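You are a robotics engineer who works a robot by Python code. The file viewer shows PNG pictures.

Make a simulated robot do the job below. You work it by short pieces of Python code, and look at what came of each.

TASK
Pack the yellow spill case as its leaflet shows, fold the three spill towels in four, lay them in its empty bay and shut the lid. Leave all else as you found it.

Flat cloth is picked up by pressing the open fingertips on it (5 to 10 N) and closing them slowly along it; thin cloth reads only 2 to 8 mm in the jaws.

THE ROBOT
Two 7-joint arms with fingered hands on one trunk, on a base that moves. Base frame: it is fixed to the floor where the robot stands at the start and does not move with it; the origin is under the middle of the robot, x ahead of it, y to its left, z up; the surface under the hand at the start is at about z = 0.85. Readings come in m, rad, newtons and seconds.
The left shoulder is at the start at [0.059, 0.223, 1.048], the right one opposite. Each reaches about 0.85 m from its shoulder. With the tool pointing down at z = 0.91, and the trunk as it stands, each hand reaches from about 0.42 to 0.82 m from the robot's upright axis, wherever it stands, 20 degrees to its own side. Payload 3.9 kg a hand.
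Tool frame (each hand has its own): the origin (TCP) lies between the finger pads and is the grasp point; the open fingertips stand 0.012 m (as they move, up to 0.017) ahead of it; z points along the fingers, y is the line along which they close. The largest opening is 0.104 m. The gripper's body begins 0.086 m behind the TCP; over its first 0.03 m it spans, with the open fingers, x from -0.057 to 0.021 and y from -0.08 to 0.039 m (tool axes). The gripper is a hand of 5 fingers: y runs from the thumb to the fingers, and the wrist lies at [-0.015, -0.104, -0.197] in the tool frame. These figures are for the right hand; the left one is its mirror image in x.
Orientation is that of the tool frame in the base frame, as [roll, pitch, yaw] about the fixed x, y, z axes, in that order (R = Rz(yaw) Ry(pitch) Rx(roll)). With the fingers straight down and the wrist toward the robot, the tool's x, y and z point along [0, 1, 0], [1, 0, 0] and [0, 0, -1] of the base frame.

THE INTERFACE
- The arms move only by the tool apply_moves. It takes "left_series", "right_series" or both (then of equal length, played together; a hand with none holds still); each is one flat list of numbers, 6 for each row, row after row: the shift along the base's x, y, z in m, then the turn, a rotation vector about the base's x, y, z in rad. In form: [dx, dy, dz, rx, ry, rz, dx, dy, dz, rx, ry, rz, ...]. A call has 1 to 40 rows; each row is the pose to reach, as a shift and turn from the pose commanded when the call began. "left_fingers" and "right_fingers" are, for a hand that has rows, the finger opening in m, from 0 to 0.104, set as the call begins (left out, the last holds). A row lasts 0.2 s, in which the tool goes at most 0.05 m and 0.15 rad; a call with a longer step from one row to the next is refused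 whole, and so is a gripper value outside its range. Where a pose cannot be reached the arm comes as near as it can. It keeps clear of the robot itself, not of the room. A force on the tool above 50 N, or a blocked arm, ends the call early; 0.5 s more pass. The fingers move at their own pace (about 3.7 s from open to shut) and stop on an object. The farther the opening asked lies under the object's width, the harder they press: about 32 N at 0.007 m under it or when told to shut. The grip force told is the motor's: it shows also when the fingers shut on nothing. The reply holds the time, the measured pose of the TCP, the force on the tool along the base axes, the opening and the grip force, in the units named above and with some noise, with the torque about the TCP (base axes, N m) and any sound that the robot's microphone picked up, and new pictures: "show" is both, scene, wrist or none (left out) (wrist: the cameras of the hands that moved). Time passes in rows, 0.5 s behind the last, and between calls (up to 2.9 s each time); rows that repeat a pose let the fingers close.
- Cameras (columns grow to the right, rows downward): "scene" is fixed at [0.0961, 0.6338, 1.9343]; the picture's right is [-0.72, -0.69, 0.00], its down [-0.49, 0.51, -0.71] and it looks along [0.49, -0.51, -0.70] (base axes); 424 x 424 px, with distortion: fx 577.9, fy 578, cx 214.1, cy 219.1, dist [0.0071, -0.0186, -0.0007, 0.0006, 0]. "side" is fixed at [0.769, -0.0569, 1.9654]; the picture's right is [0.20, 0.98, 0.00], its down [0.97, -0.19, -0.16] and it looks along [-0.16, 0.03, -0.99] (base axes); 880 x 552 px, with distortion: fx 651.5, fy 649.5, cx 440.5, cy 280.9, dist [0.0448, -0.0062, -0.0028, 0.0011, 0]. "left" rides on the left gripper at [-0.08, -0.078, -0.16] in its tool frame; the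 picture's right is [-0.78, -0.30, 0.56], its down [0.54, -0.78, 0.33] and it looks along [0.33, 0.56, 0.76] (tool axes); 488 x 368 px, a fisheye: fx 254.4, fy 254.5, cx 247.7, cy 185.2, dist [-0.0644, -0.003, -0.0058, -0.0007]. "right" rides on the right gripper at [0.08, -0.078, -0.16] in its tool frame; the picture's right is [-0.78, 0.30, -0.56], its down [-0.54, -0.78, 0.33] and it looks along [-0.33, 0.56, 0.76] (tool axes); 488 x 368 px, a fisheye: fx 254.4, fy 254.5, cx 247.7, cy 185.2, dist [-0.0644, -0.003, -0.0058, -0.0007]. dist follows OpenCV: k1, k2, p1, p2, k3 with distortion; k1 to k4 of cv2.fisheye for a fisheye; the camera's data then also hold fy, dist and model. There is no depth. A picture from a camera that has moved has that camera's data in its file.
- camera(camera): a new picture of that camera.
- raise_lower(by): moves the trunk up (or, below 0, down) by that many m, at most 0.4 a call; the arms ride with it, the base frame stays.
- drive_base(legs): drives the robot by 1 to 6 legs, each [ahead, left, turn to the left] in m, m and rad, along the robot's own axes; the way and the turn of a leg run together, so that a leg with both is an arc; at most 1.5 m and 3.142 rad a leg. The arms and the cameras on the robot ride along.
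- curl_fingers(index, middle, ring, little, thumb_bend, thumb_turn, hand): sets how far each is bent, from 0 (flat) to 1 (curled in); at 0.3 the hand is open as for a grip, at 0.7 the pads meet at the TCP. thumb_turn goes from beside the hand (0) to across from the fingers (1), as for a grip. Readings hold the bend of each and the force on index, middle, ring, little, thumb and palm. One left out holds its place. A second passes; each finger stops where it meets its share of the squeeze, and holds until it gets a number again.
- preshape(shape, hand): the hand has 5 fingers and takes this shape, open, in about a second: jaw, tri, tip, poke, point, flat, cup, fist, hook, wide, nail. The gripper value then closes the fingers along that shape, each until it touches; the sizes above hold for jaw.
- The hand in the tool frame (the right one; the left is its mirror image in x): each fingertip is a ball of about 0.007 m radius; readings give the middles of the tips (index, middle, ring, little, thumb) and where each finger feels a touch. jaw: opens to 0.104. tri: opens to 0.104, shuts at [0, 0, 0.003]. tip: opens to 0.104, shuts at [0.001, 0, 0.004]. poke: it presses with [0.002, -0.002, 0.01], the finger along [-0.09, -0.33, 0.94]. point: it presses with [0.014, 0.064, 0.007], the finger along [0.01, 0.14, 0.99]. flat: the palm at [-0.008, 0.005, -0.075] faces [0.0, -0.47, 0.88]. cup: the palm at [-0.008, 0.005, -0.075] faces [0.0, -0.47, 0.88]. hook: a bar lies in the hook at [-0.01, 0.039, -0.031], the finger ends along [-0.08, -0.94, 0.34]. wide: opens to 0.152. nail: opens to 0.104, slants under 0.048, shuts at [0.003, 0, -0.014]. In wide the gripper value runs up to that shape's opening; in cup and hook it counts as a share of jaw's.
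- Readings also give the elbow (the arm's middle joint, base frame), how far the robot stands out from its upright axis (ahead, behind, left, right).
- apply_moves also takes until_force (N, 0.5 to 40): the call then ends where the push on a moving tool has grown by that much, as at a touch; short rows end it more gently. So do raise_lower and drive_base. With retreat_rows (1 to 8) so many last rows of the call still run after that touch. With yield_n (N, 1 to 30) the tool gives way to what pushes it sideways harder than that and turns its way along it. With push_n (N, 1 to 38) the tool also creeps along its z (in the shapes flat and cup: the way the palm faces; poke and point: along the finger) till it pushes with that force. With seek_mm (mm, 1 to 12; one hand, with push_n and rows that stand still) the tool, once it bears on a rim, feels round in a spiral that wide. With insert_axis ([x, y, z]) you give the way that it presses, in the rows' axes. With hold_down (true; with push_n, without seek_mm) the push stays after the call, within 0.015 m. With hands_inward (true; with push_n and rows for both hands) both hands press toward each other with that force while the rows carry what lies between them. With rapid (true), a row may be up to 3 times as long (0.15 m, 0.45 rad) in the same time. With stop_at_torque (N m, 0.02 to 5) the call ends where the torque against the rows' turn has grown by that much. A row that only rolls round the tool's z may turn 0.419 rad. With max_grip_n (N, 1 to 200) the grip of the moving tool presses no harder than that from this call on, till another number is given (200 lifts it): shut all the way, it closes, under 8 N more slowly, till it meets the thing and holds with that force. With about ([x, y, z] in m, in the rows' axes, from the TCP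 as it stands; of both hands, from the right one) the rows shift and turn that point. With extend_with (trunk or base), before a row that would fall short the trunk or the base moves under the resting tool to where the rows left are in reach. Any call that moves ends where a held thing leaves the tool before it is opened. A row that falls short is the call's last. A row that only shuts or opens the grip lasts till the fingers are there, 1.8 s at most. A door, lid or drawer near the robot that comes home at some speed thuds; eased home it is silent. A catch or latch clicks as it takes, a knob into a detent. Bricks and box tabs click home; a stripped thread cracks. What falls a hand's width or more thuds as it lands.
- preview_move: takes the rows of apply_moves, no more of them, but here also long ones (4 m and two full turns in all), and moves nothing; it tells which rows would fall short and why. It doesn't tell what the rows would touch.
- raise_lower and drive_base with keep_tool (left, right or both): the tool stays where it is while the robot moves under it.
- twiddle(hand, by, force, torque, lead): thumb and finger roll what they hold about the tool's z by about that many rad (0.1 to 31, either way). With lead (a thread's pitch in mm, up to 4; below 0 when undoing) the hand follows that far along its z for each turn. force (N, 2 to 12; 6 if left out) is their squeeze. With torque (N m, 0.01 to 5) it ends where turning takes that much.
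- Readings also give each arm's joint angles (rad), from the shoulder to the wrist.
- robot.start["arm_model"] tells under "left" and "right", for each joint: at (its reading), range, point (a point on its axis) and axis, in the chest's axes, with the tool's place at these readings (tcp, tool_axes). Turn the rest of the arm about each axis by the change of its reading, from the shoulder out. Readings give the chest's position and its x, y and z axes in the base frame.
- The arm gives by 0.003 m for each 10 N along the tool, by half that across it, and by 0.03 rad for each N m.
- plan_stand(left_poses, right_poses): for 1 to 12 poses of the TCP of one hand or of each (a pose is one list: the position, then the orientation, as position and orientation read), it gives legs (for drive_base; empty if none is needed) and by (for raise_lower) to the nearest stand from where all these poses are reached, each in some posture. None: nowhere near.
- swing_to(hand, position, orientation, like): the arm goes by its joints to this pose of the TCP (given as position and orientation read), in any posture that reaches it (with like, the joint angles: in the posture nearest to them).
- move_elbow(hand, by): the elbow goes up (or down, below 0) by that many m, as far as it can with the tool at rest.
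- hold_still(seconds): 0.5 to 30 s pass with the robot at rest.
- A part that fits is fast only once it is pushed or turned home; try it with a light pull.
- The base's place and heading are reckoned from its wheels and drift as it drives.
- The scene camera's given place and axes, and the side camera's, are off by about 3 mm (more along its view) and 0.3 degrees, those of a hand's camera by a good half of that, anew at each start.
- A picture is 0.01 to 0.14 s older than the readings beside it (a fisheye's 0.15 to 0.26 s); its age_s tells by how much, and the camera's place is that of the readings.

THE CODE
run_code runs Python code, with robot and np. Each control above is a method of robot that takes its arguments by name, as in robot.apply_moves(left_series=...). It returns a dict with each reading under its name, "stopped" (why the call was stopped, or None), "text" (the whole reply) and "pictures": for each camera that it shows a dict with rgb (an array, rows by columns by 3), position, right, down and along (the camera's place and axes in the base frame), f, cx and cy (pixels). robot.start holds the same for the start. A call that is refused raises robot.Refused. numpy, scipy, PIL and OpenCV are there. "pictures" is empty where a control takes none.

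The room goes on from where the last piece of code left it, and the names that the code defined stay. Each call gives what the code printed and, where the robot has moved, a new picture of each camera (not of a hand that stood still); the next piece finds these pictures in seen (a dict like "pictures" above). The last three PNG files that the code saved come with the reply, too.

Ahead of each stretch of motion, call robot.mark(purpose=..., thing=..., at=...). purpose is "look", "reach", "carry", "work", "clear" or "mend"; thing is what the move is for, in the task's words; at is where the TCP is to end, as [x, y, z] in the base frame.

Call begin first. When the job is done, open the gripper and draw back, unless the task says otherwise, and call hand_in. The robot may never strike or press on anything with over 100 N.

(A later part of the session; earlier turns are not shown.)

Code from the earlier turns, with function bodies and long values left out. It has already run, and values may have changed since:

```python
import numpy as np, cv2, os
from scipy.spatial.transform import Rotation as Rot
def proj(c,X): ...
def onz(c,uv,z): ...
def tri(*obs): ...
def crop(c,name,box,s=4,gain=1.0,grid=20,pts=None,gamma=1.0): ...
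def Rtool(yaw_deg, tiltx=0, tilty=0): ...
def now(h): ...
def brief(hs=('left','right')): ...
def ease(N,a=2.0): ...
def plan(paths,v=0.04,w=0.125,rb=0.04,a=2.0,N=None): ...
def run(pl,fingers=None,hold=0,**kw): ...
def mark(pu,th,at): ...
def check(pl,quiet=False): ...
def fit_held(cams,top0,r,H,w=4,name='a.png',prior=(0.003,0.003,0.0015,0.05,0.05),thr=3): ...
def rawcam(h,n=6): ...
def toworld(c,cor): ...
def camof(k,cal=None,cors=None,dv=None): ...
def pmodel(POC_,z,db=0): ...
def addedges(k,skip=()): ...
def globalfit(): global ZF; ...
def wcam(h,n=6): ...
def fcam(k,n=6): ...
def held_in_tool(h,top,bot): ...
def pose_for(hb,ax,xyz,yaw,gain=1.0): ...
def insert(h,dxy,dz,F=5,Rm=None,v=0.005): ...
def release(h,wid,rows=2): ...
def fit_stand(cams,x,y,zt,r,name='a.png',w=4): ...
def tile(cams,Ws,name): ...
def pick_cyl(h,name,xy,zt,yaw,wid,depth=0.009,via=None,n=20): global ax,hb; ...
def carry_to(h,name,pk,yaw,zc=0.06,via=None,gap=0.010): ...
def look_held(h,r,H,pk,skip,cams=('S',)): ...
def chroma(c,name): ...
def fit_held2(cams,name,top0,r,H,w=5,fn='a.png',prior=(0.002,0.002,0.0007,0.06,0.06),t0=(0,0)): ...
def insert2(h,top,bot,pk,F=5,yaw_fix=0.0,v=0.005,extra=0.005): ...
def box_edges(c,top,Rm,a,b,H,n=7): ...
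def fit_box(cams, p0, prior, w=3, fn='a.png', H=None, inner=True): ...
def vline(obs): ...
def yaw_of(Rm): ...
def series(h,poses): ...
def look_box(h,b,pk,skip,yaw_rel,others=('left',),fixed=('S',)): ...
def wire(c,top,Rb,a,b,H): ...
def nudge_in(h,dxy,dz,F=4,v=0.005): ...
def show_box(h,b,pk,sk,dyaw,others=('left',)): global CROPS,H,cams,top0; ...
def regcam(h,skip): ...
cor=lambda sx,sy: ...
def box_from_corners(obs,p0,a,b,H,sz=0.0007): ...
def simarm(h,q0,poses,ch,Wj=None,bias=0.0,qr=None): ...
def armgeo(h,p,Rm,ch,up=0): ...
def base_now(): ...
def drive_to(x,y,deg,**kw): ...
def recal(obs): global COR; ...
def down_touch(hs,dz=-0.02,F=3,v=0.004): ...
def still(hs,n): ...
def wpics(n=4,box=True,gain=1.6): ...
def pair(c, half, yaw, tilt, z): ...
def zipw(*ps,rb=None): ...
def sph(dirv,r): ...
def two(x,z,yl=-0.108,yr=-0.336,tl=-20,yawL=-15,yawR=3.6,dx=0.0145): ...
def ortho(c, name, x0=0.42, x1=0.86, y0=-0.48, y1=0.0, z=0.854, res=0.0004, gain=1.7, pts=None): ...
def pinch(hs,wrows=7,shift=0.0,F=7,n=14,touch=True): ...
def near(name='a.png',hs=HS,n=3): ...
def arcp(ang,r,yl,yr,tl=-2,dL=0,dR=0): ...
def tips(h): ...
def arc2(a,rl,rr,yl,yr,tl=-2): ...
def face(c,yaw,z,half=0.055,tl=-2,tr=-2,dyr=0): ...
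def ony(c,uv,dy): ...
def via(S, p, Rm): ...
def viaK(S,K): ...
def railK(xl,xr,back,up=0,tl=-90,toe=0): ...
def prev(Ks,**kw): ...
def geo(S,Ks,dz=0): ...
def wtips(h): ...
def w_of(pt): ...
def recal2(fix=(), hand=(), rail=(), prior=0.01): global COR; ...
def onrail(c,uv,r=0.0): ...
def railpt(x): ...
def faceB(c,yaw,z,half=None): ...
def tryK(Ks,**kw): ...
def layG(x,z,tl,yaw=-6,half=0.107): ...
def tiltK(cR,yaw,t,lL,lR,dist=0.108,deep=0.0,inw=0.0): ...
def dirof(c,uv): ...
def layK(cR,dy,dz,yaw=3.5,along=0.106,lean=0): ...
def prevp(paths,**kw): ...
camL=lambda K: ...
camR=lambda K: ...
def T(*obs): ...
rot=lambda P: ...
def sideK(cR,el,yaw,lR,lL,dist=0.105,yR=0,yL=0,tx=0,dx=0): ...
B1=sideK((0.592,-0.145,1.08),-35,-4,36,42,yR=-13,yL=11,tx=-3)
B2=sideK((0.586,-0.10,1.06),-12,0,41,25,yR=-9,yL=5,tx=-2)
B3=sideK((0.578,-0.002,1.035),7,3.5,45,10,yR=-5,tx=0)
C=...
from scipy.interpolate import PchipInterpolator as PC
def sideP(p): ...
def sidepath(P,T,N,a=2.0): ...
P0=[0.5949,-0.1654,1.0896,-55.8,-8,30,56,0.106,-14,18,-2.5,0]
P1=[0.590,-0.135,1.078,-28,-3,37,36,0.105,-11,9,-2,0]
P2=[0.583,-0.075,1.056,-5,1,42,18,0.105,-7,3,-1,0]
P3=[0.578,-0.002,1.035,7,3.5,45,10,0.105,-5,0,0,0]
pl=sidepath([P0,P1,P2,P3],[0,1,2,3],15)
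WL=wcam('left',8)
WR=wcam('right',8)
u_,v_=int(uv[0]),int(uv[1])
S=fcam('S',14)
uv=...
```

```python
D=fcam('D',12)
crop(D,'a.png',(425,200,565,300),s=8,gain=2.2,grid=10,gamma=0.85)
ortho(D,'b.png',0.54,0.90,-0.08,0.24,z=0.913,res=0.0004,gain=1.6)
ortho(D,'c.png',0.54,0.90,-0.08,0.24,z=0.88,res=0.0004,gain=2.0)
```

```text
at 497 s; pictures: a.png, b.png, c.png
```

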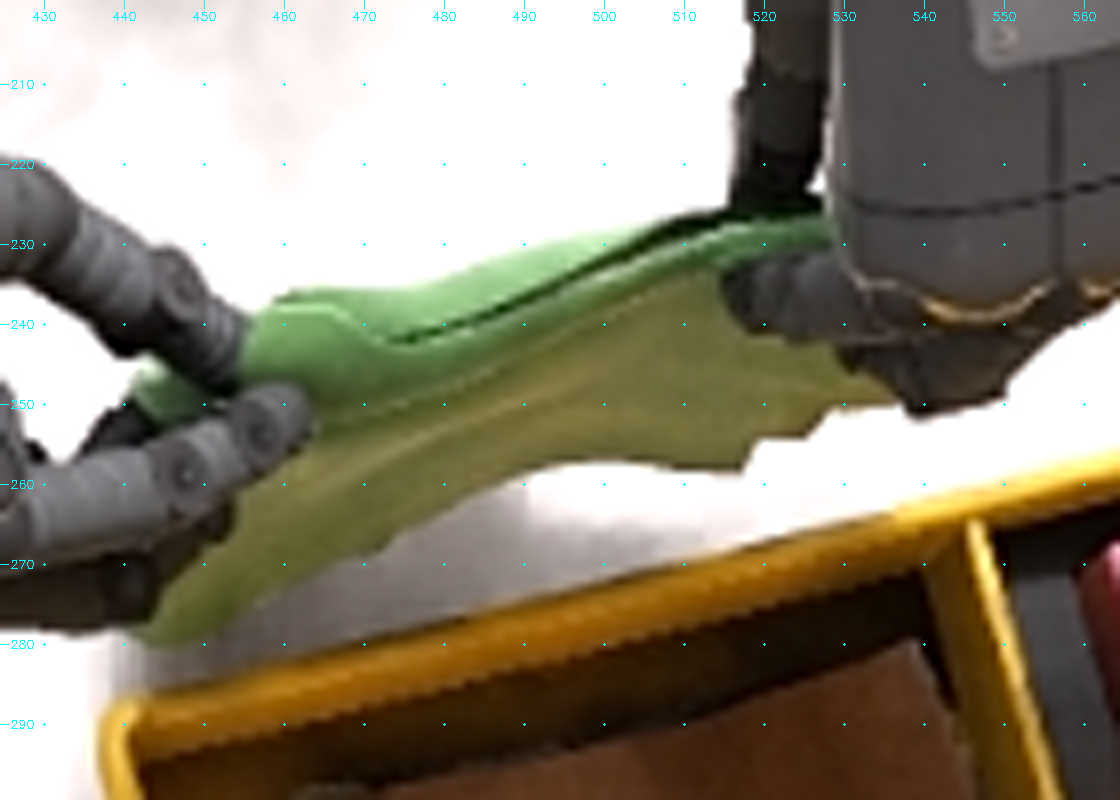

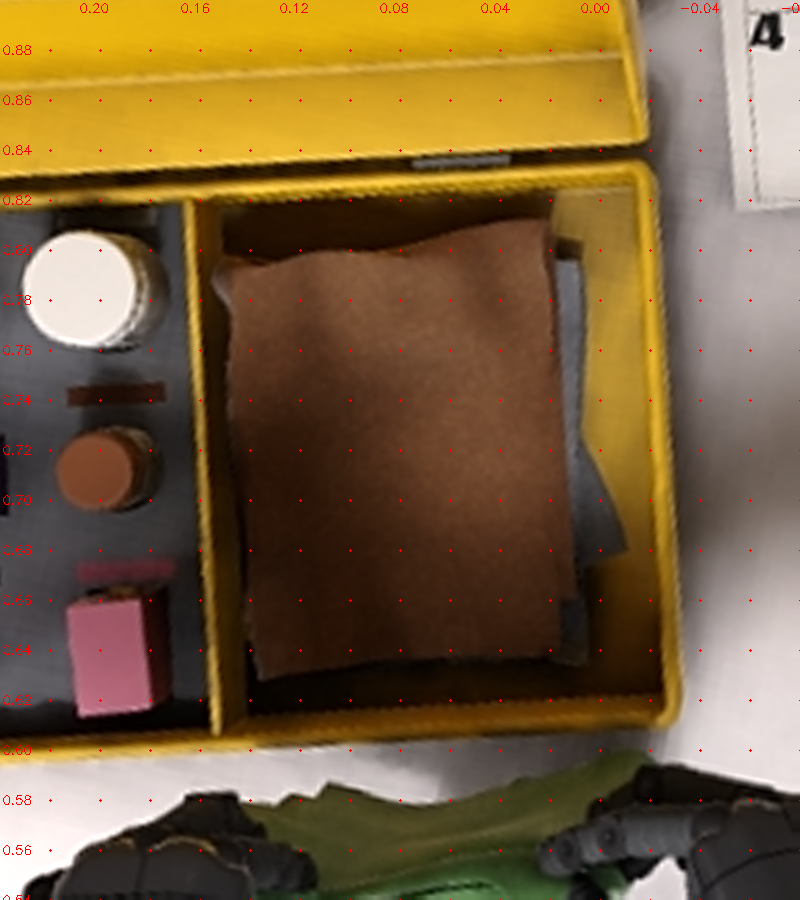

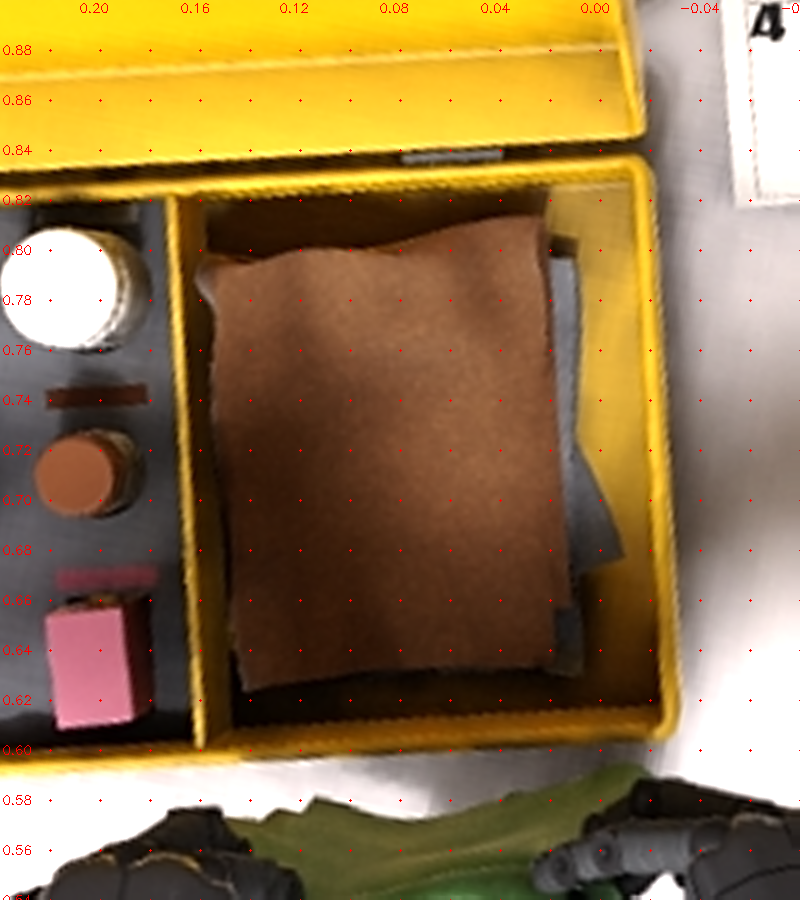

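```python
P4=[0.580,0.008,1.035,7,3.5,80,10,0.103,-5,0,0,0]
Q=[P4,[0.64,0.010,1.015,7,3.5,76,10,0.103,-4,0,-4,0.003],[0.695,0.012,0.995,3,3.5,64,10,0.103,-3,0,-8,0.008],[0.745,0.014,0.968,-3,3.5,46,10,0.103,-2,0,-12,0.012],[0.775,0.015,0.943,-6,3.5,32,10,0.103,0,0,-14,0.014]]
pl=sidepath([P3,P4]+Q[1:],[0,1.5,2.5,3.5,4.5,5.3],26); check(pl)
pl=sidepath([P3,P4],[0,1],7)
assert check(pl)
mark('carry','green spill towel',[0.775,0.015,0.943])
run(pl,hold=1); brief()
D=fcam('D',8); S=fcam('S',10); WL=wcam('left',8); WR=wcam('right',8)
crop(S,'a.png',(190,265,280,350),s=10,gain=1.9,grid=10)
crop(WL,'b.png',(200,120,450,310),s=4,gain=1.5,grid=20)
crop(D,'c.png',(425,200,565,300),s=8,gain=2.0,grid=10,gamma=0.85)
```

```text
left start offset [ 0.0002  0.0004 -0.0003] [0.1 0.1 0.1]
right start offset [-0.      0.0012  0.0003] [-0.  -0.1 -0.1]
preview 26 rows: ['every row is in reach']
left start offset [ 0.0002  0.0004 -0.0003] [0.1 0.1 0.1]
right start offset [-0.      0.0012  0.0003] [-0.  -0.1 -0.1]
preview 7 rows: ['every row is in reach']
t 499.9 stopped: None
  left [0.5742 0.1096 1.0478] yaw 3.6 z [ 0.009 -0.172 -0.985] F [-0.3, -0.3, -0.4] w 0.0 g 14.4 ff [0.0, 0.0, 0.1, 0.0, 0.1, 0.0] 
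    q [ 2.32  0.92 -1.42  2.31  1.58 -1.82  1.86] elb [0.548, 0.435, 1.17]
  right [0.5799 0.0068 1.0353] yaw -1.4 z [ 0.024  0.984 -0.174] F [-0.1, -0.9, -0.5] w 0.0 g 13.7 ff [0.1, 0.1, 0.1, 0.0, 0.0, 0.0] 
    q [ 2.04  0.65 -1.91  2.01  1.67  0.1   1.51] elb [0.261, -0.401, 1.124]
  * left joints allow a turn about the tool's z of: [4.538, -1.92]
  * right joints allow a turn about the tool's z of: [2.793, -6.283]
at 500 s; pictures: scene, right, left, side, a.png, b.png, c.png
```

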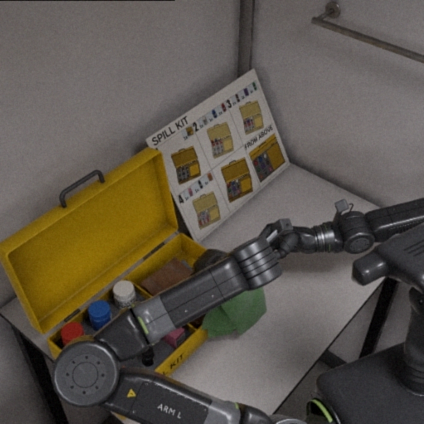

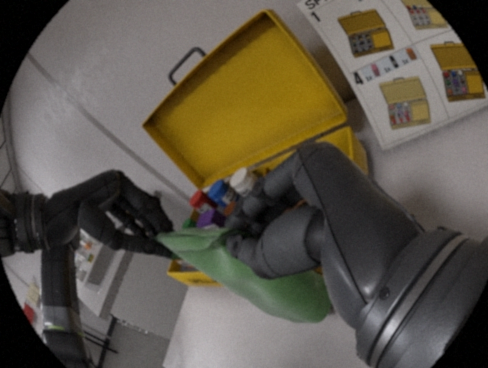

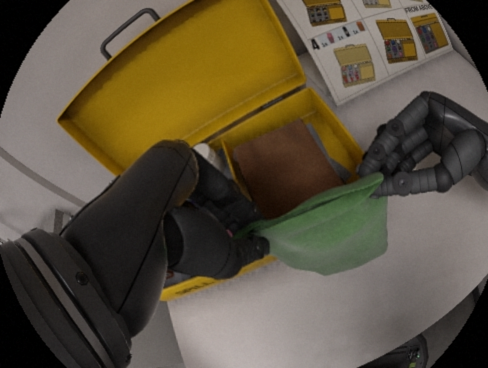

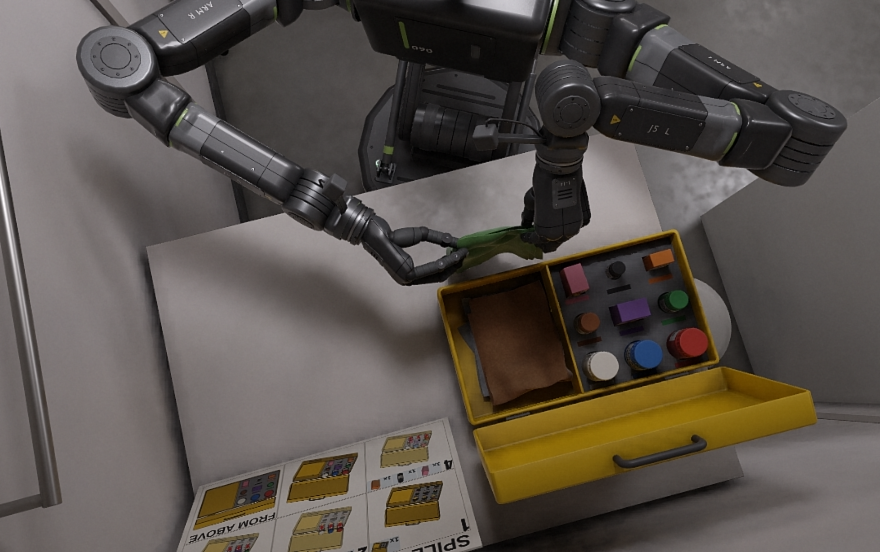

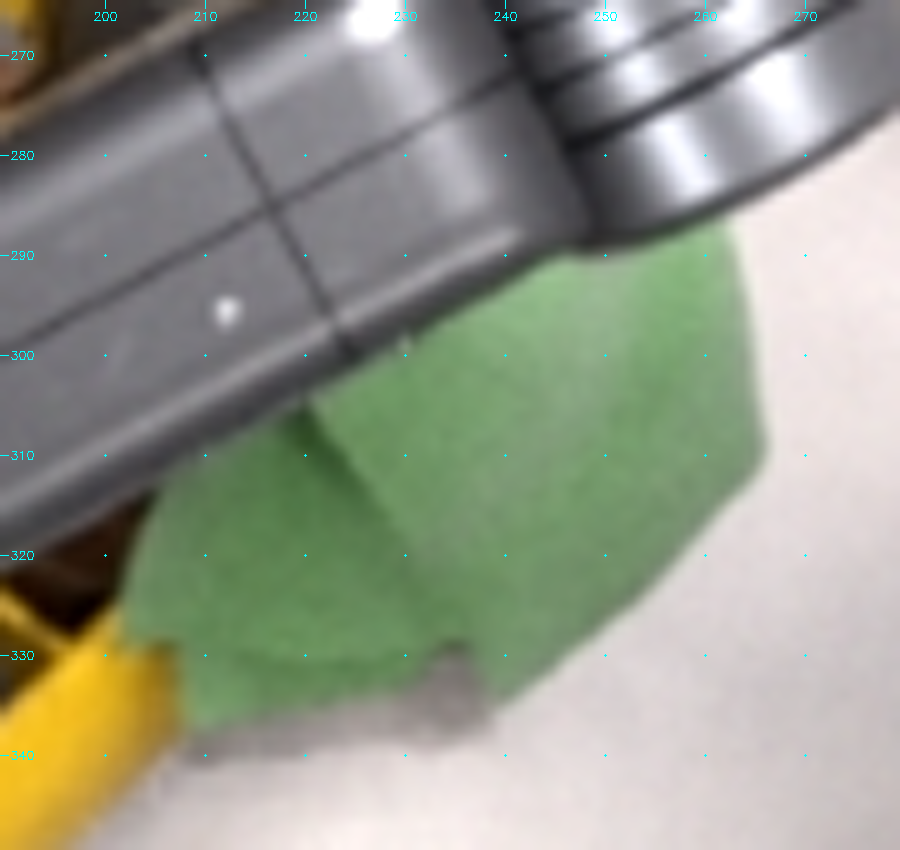

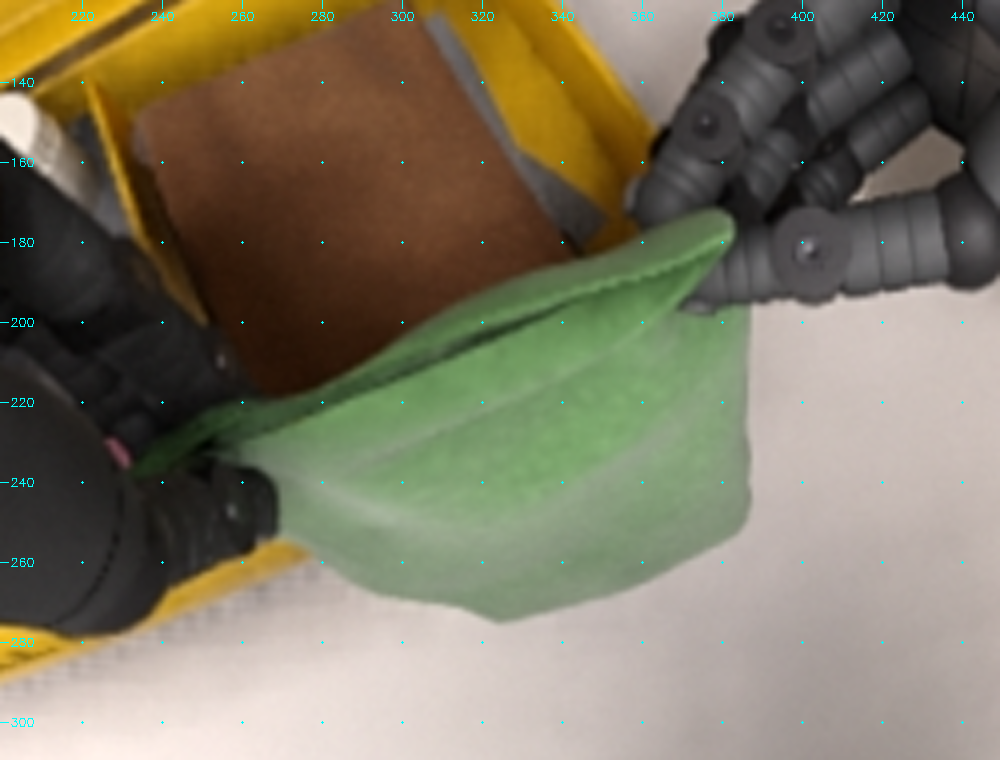

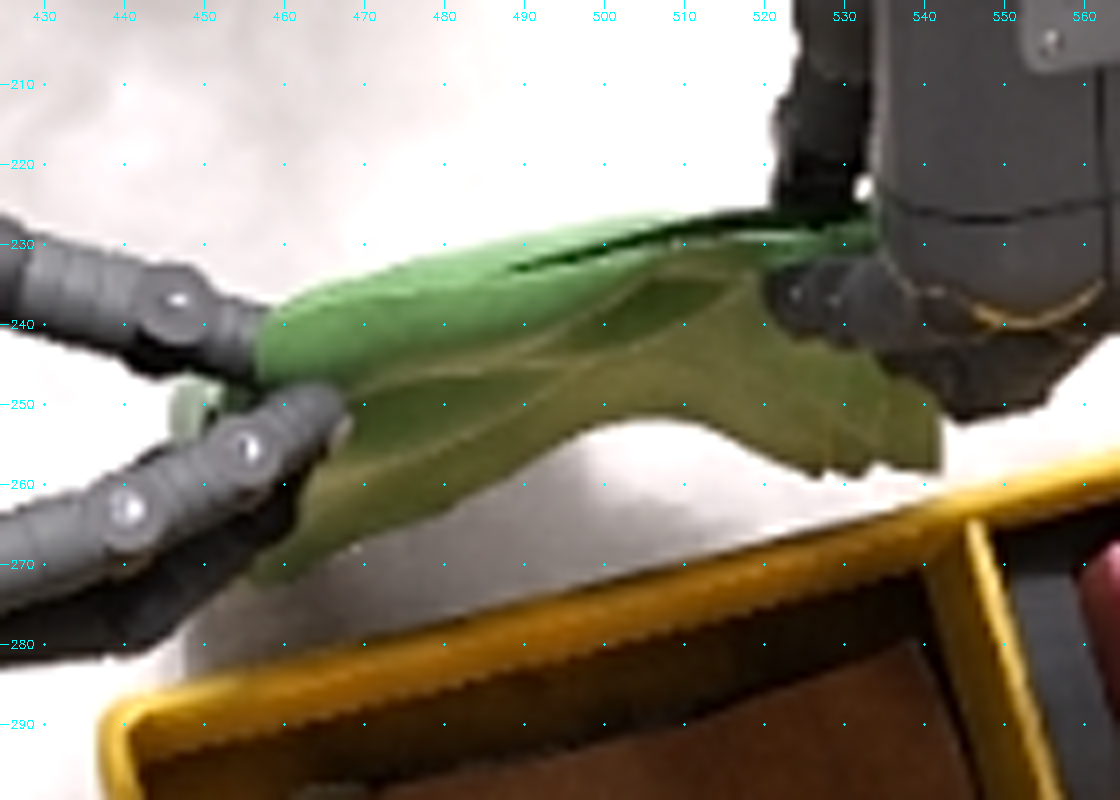

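```python
Q=[P4,[0.625,0.002,1.02,7,3.5,78,10,0.103,-4,0,-3,0.002],[0.685,0.001,1.0,5,3.5,70,10,0.103,-3,0,-7,0.006],[0.738,0.005,0.972,0,3.5,57,10,0.103,-2,0,-11,0.011],[0.772,0.008,0.948,-6,3.5,45,10,0.103,0,0,-14,0.014]]
pl=sidepath(Q,[0,0.8,1.9,2.95,3.8],16)
assert check(pl)
mark('carry','green spill towel',Q[-1][:3])
run(pl); brief()
D=fcam('D',8); S=fcam('S',8); WL=wcam('left',6); WR=wcam('right',6)
ortho(D,'a.png',0.56,0.90,-0.10,0.26,z=0.895,res=0.0004,gain=1.6)
crop(WL,'b.png',(0,0,488,368),s=2,gain=1.5,grid=40)
crop(WR,'c.png',(0,0,488,368),s=2,gain=1.4,grid=40)
```

```text
left start offset [ 0.0004 -0.0005  0.0002] [0.1 0.1 0.1]
right start offset [-0.0001 -0.0012  0.0003] [-0.   0.   0.1]
preview 16 rows: ['every row is in reach']
t 503.8 stopped: None
  left [0.7796 0.11   0.9371] yaw 5.6 z [ 0.251 -0.157 -0.955] F [-0.5, -0.5, 0.0] w 0.0 g 14.2 ff [0.1, 0.0, 0.0, 0.1, 0.1, 0.0] 
    q [ 1.98  0.99 -1.7   2.02  0.83 -1.4   1.65] elb [0.567, 0.441, 1.096]
  right [0.7721 0.0084 0.9475] yaw -6.3 z [ 0.195  0.701 -0.686] F [0.1, -0.3, -0.3] w 0.0 g 13.9 ff [0.0, 0.0, 0.0, 0.0, 0.0, 0.1] 
    q [ 1.86  0.19 -1.74  1.3   1.51 -0.36  1.15] elb [0.375, -0.299, 1.087]
  * left joints allow a turn about the tool's z of: [4.014, -1.745]
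  * right joints allow a turn about the tool's z of: [1.571, 0.0]
at 504 s; pictures: scene, right, left, side, a.png, b.png, c.png
```

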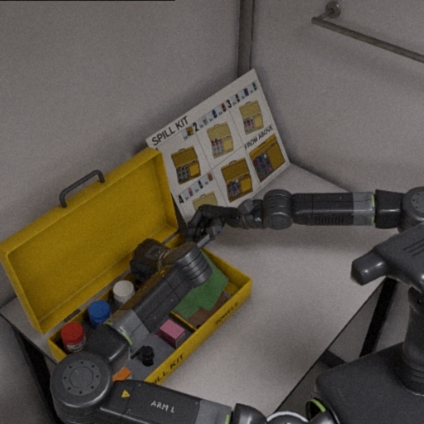

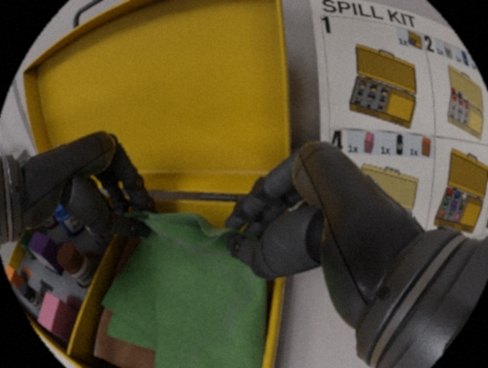

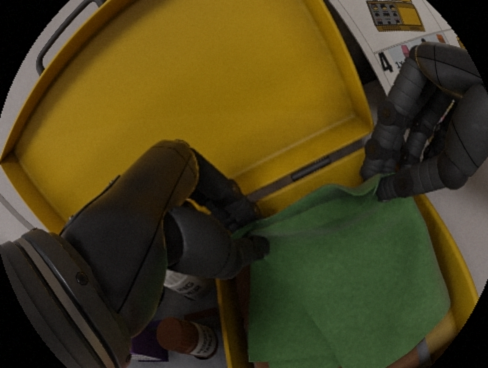

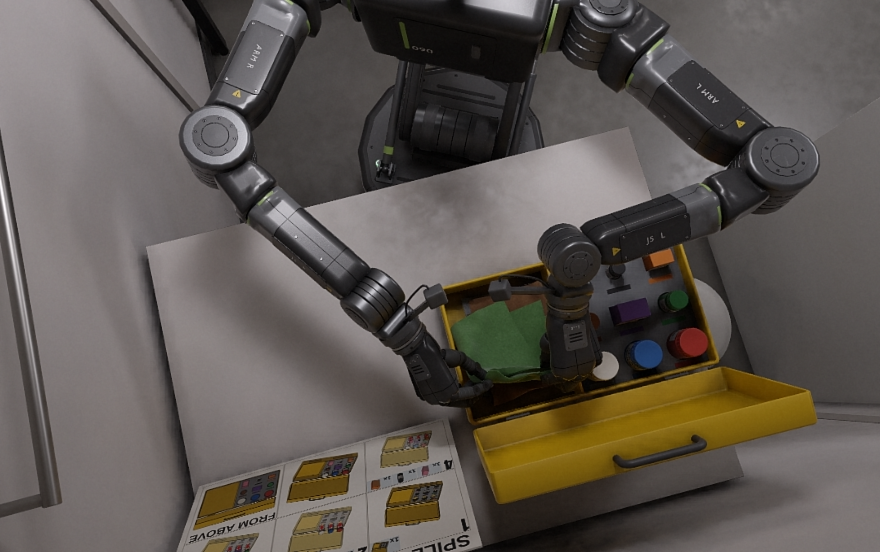

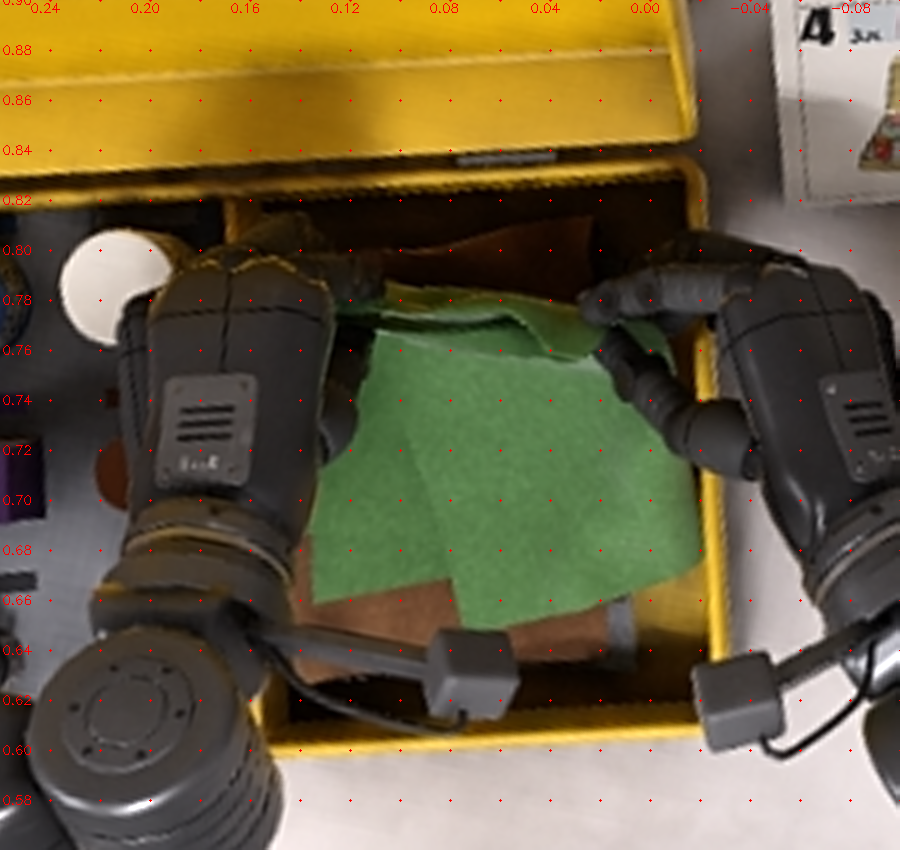

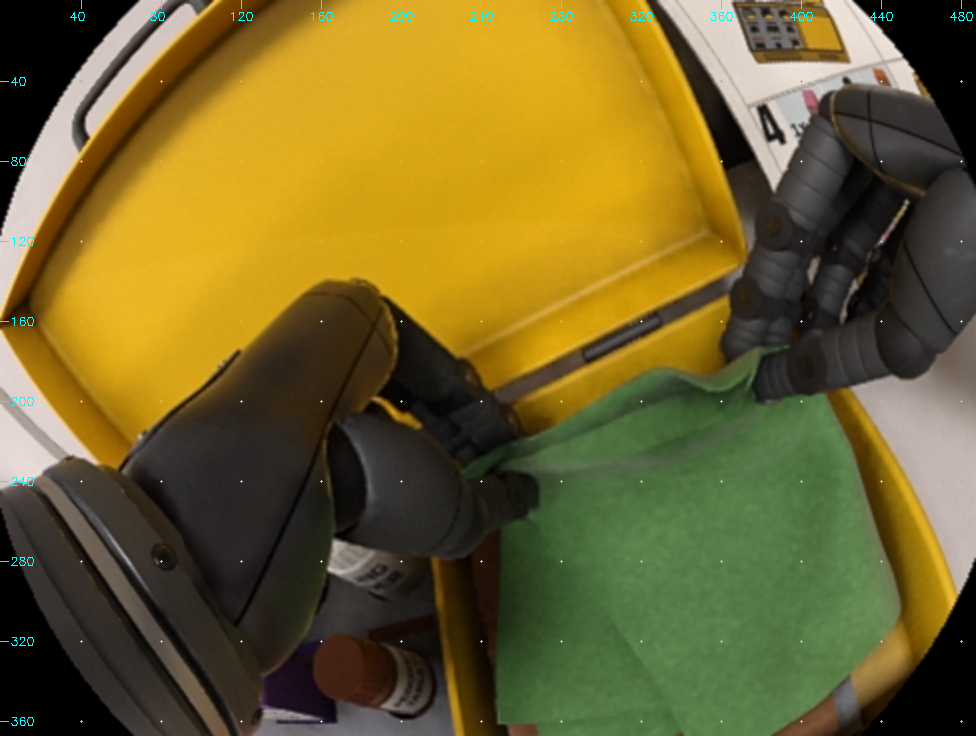

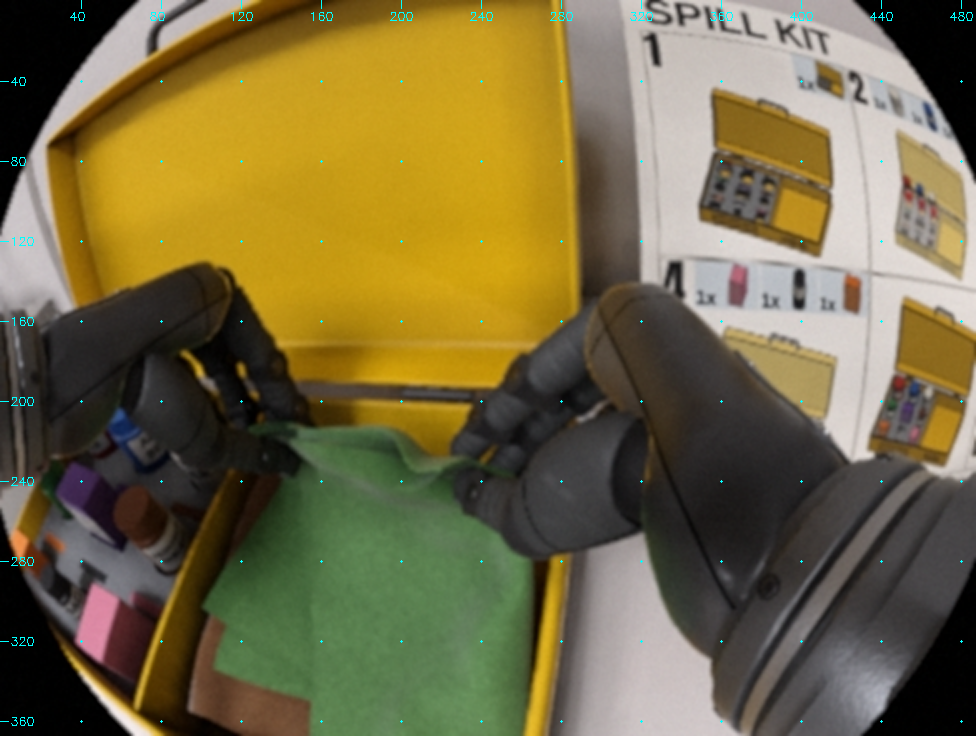

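```python
Q5=[0.787,0.010,0.940,-8,3.5,34,10,0.103,0,0,-14,0.013]
pl=sidepath([Q[-1],Q5],[0,1],4,a=1.0)
assert check(pl)
mark('carry','green spill towel',Q5[:3])
run(pl); brief()
KL,KR=now('left'),now('right')
up={'left':[(KL[0]+[0.004,0,0.035],KL[1]),(np.array([0.76,0.15,1.02]),Rtool(3.5,-12,-10)),(np.array([0.715,0.215,1.06]),Rtool(0,-10,-10))],
    'right':[(KR[0]+[0.003,-0.004,0.03],KR[1]),(np.array([0.755,0.0,1.0]),Rtool(3.5,-12,25)),(np.array([0.685,0.005,0.99]),Rtool(5,-3,12))]}
pl=plan(up,v=0.025,w=0.1,rb=0.025)
pl={h:[now(h)]*4+list(p) for h,p in pl.items()}
assert check(pl)
mark('clear','green spill towel',up['right'][-1][0])
run(pl,{'left':0.028,'right':0.028}); brief()
D=fcam('D',8); S=fcam('S',8); WL=wcam('left',8); WR=wcam('right',8)
ortho(D,'a.png',0.56,0.90,-0.10,0.26,z=0.895,res=0.0004,gain=1.6)
crop(WL,'b.png',(0,0,488,368),s=2,gain=1.5,grid=40)
crop(WR,'c.png',(0,0,488,368),s=2,gain=1.4,grid=40)
```

```text
left start offset [-0.     -0.0001 -0.0002] [-0.1 -0.  -0.4]
right start offset [ 0.0001  0.0004 -0.0005] [0.  0.2 0.2]
preview 4 rows: ['every row is in reach']
t 505.9 stopped: None
  left [0.7936 0.1119 0.9253] yaw 6.1 z [ 0.25  -0.155 -0.956] F [-0.5, -1.0, 0.0] w 0.0 g 14.0 ff [0.1, 0.0, 0.0, 0.0, 0.0, 0.0] 
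    q [ 1.95  0.99 -1.71  1.97  0.8  -1.36  1.65] elb [0.569, 0.439, 1.091]
  right [0.7875 0.0101 0.9396] yaw -4.5 z [ 0.21   0.553 -0.806] F [0.0, 0.5, -0.5] w 0.0 g 14.5 ff [0.0, 0.0, 0.0, 0.1, 0.0, 0.0] 
    q [ 1.92  0.1  -1.81  1.22  1.46 -0.44  1.13] elb [0.387, -0.271, 1.108]
  * left joints allow a turn about the tool's z of: [4.014, -1.745]
  * right joints allow a turn about the tool's z of: [1.396, -0.175]
preview 15 rows: ['every row is in reach']
t 510.1 stopped: None
  left [0.7153 0.215  1.0607] yaw 2.0 z [ 0.18  -0.169 -0.969] F [-0.3, -0.3, -0.2] w 0.0299 g 0.0 ff [0.1, 0.0, 0.0, 0.1, 0.1, 0.0] 
    q [ 2.26  1.29 -1.5   2.12  1.25 -1.57  1.26] elb [0.499, 0.522, 1.108]
  right [0.6841 0.0047 0.9908] yaw 4.3 z [ 0.037  0.215 -0.976] F [0.1, -0.7, -0.3] w 0.0273 g 0.2 ff [0.1, 0.1, 0.0, 0.0, 0.0, 0.0] 
    q [ 2.21  0.15 -1.8   1.49  1.6  -0.86  1.02] elb [0.353, -0.274, 1.196]
  * left joints allow a turn about the tool's z of: [3.84, -2.094]
  * right joints allow a turn about the tool's z of: [1.222, -1.745]
at 510 s; pictures: scene, right, left, side, a.png, b.png, c.png
```

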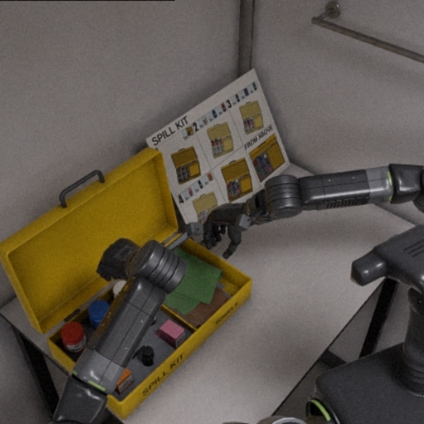

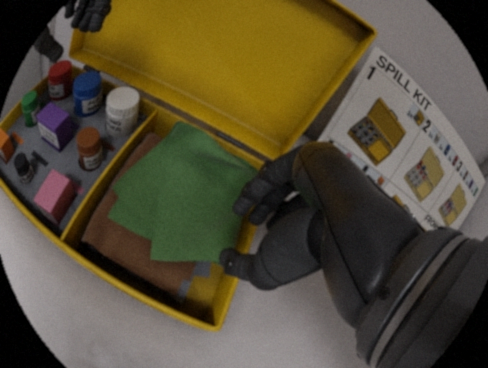

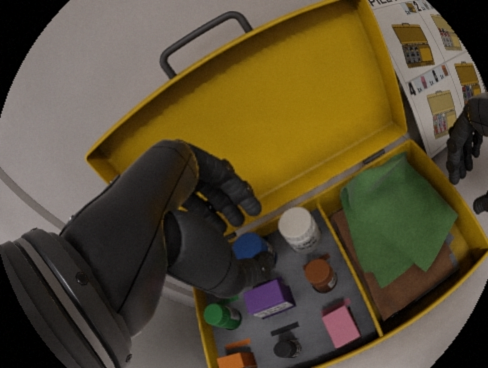

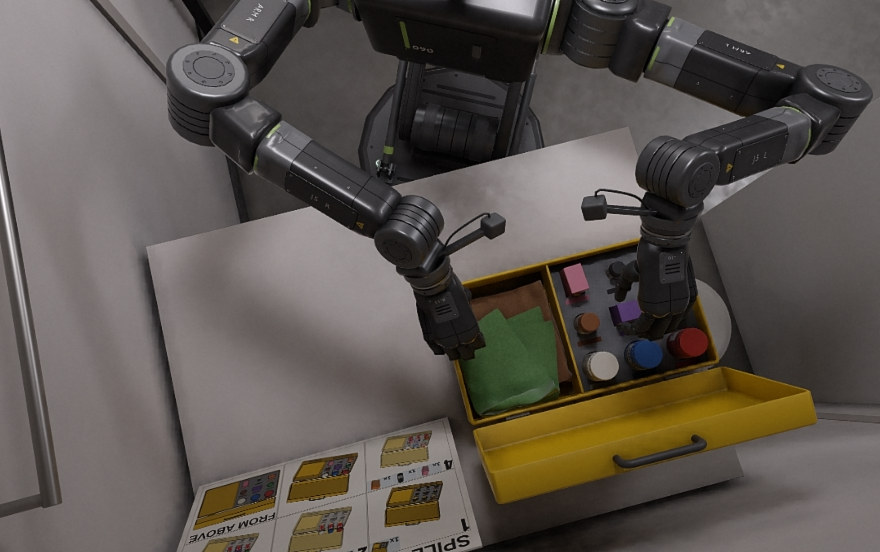

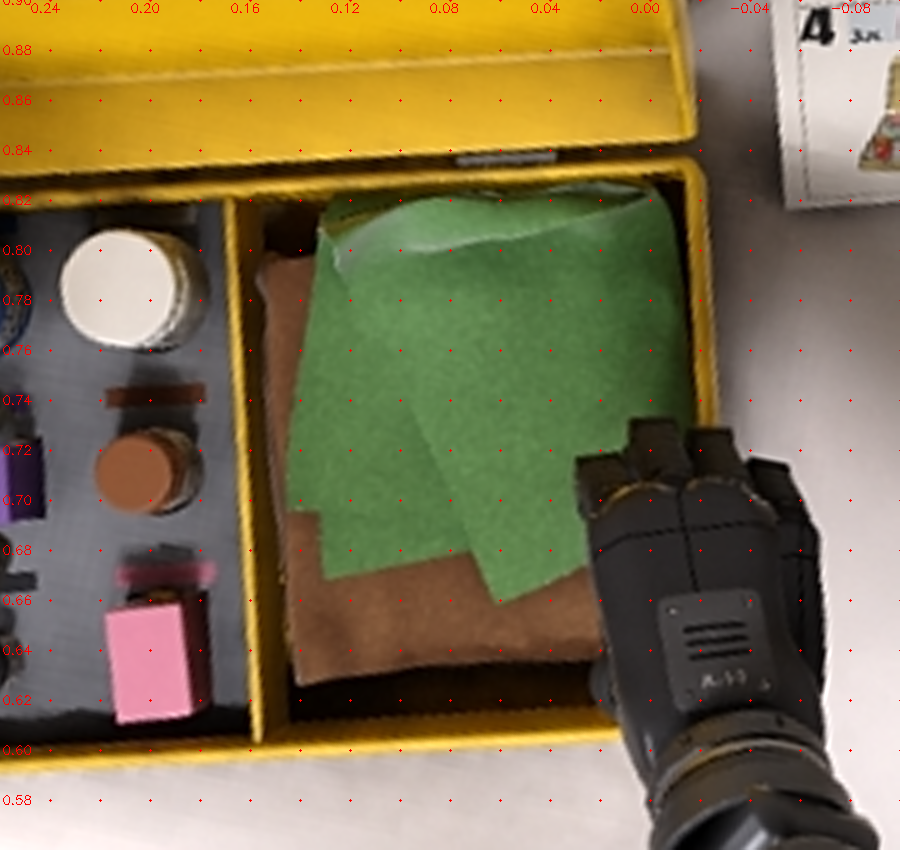

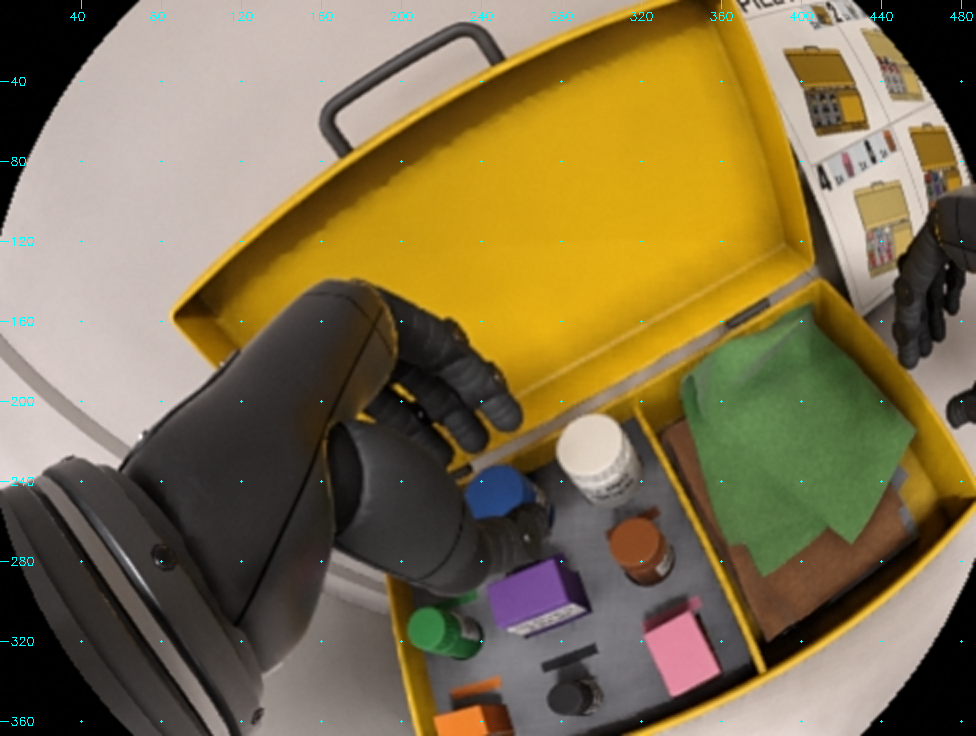

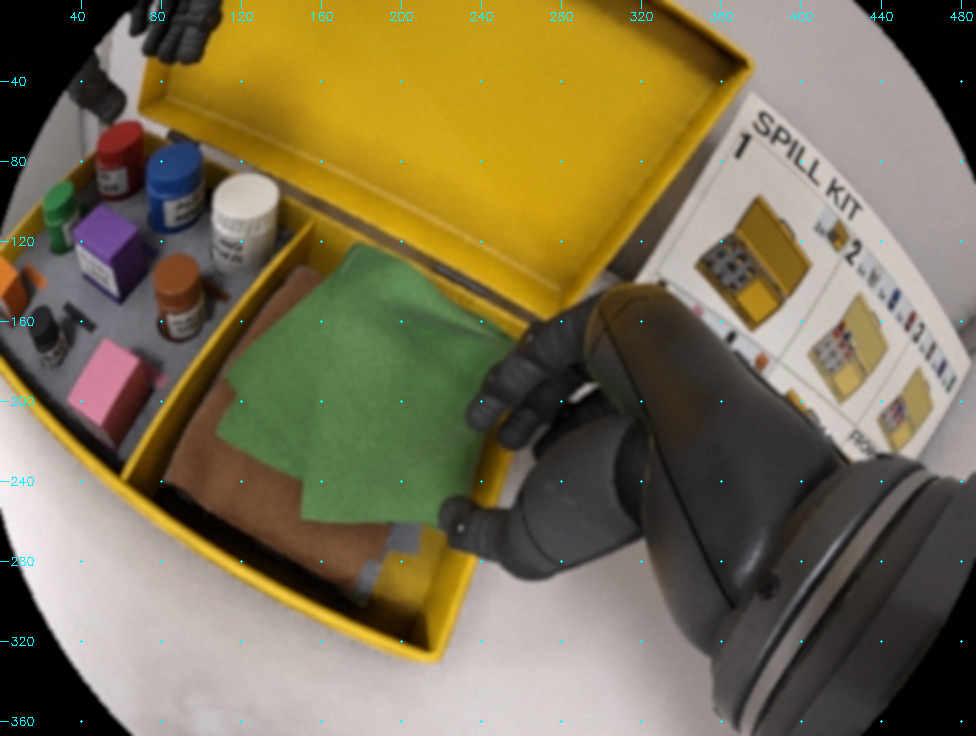

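```python
crop(WL,'a.png',(320,130,480,330),s=5,gain=2.0,grid=10)
crop(WR,'b.png',(70,105,270,310),s=5,gain=1.8,grid=10)
crop(D,'c.png',(450,275,590,430),s=6,gain=2.0,grid=10)
```

```text
at 510 s; pictures: a.png, b.png, c.png
```

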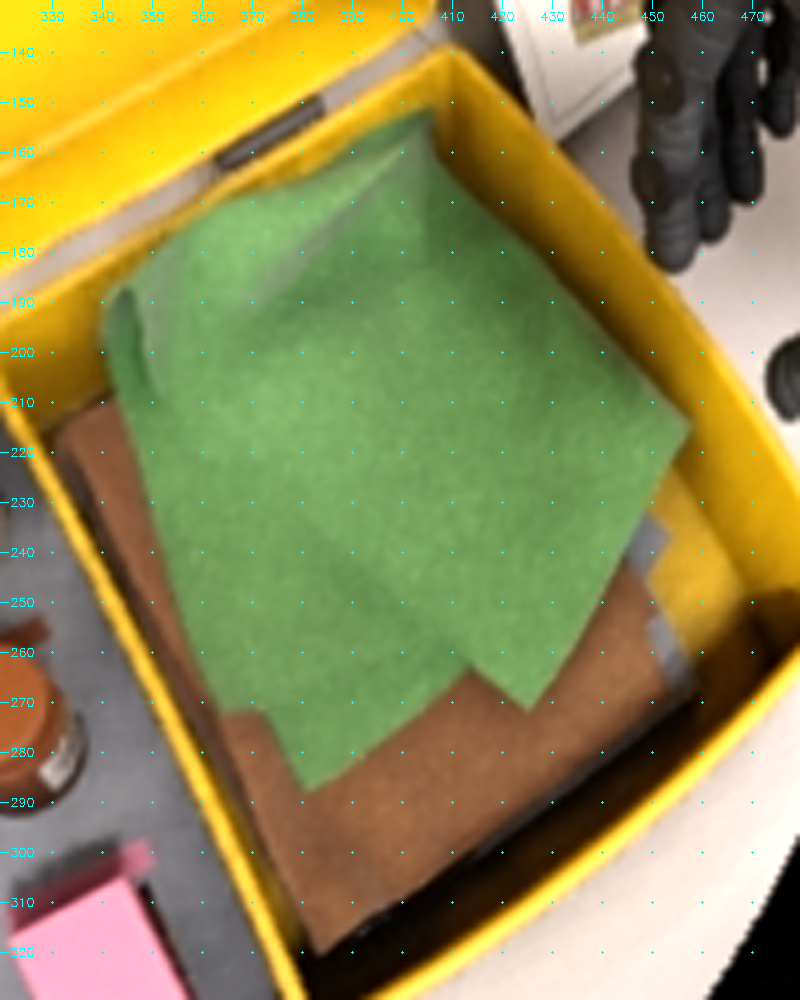

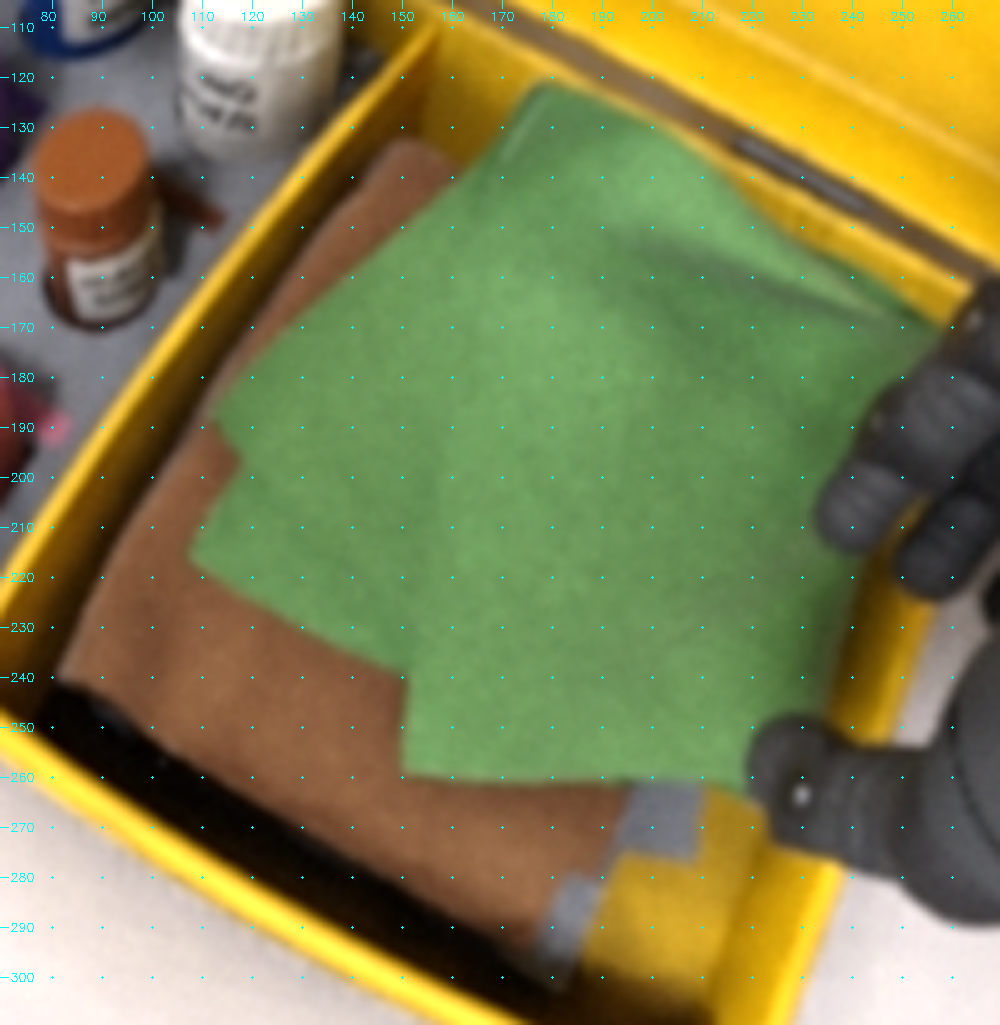

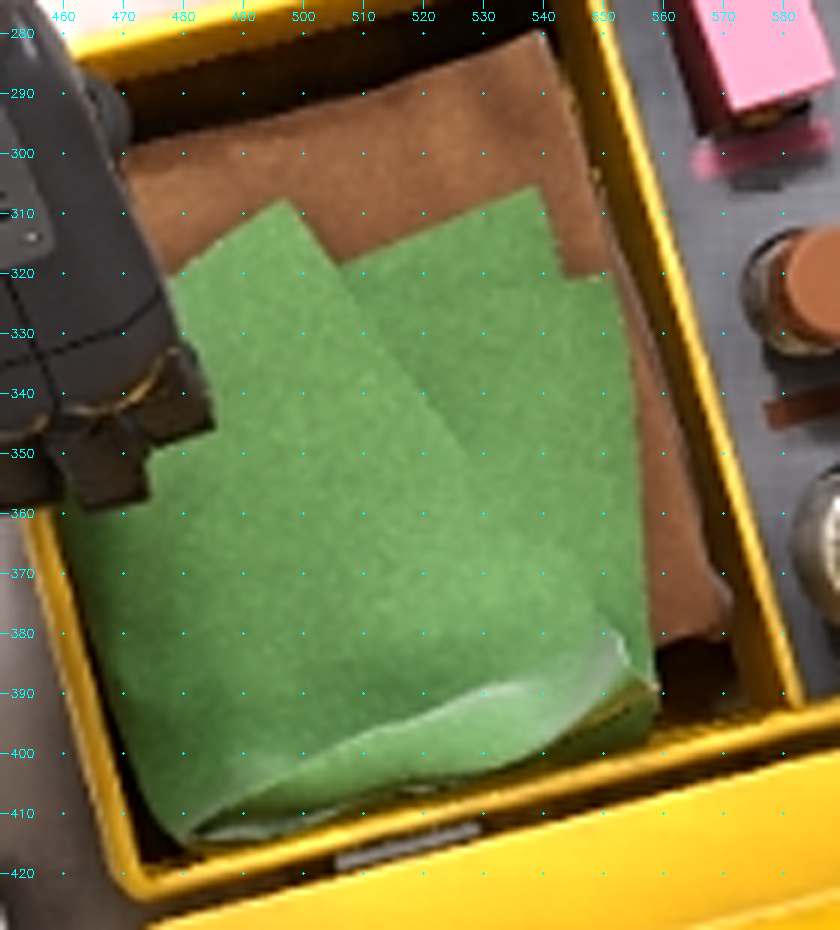

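```python
def T0(n,*obs):
    P,e=tri(*obs); print(n,P,e); return P
c1=T0('top',(WL,(425.5,272)),(WR,(150,259)),(D,(497.5,307.5)))
c3=T0('3/4',(WL,(381,288)),(WR,(107,216)),(D,(539,305.5)))
c2=T0('2',(WL,(364,272)),(WR,(112,188)),(D,(551,320)))
T0('brown corner',(WL,(384,320)),(WR,(81,241)),(D,(539.5,279.5)))
T0('N top',(WL,(343,187)),(WR,(177,121)),(D,(558,389)))
T0('closed',(WL,(406,151)),(D,(481,415)))
T0('mid far',(WL,(363,170)),(WR,(207,133)))
print(onz(WL,(458,215),0.875),onz(WL,(458,215),0.885))
```

```text
top [0.6553 0.0634 0.8739] [0.0011, 0.0009, 0.0019]
3/4 [0.6669 0.131  0.8859] [0.0011, 0.0004, 0.0014]
2 [0.6958 0.1437 0.8956] [0.0006, 0.0003, 0.0009]
brown corner [0.6236 0.1418 0.8837] [0.0011, 0.0011, 0.0015]
N top [0.8061 0.1232 0.9297] [0.0018, 0.0005, 0.0018]
closed [ 0.8235 -0.0012  0.9074] [0.001, 0.001]
mid far [0.8182 0.0828 0.9251] [0.0001, 0.0001]
[ 0.6961 -0.0288  0.875 ] [ 0.6936 -0.0232  0.885 ]
at 510 s; pictures: none, as the robot has not moved
```

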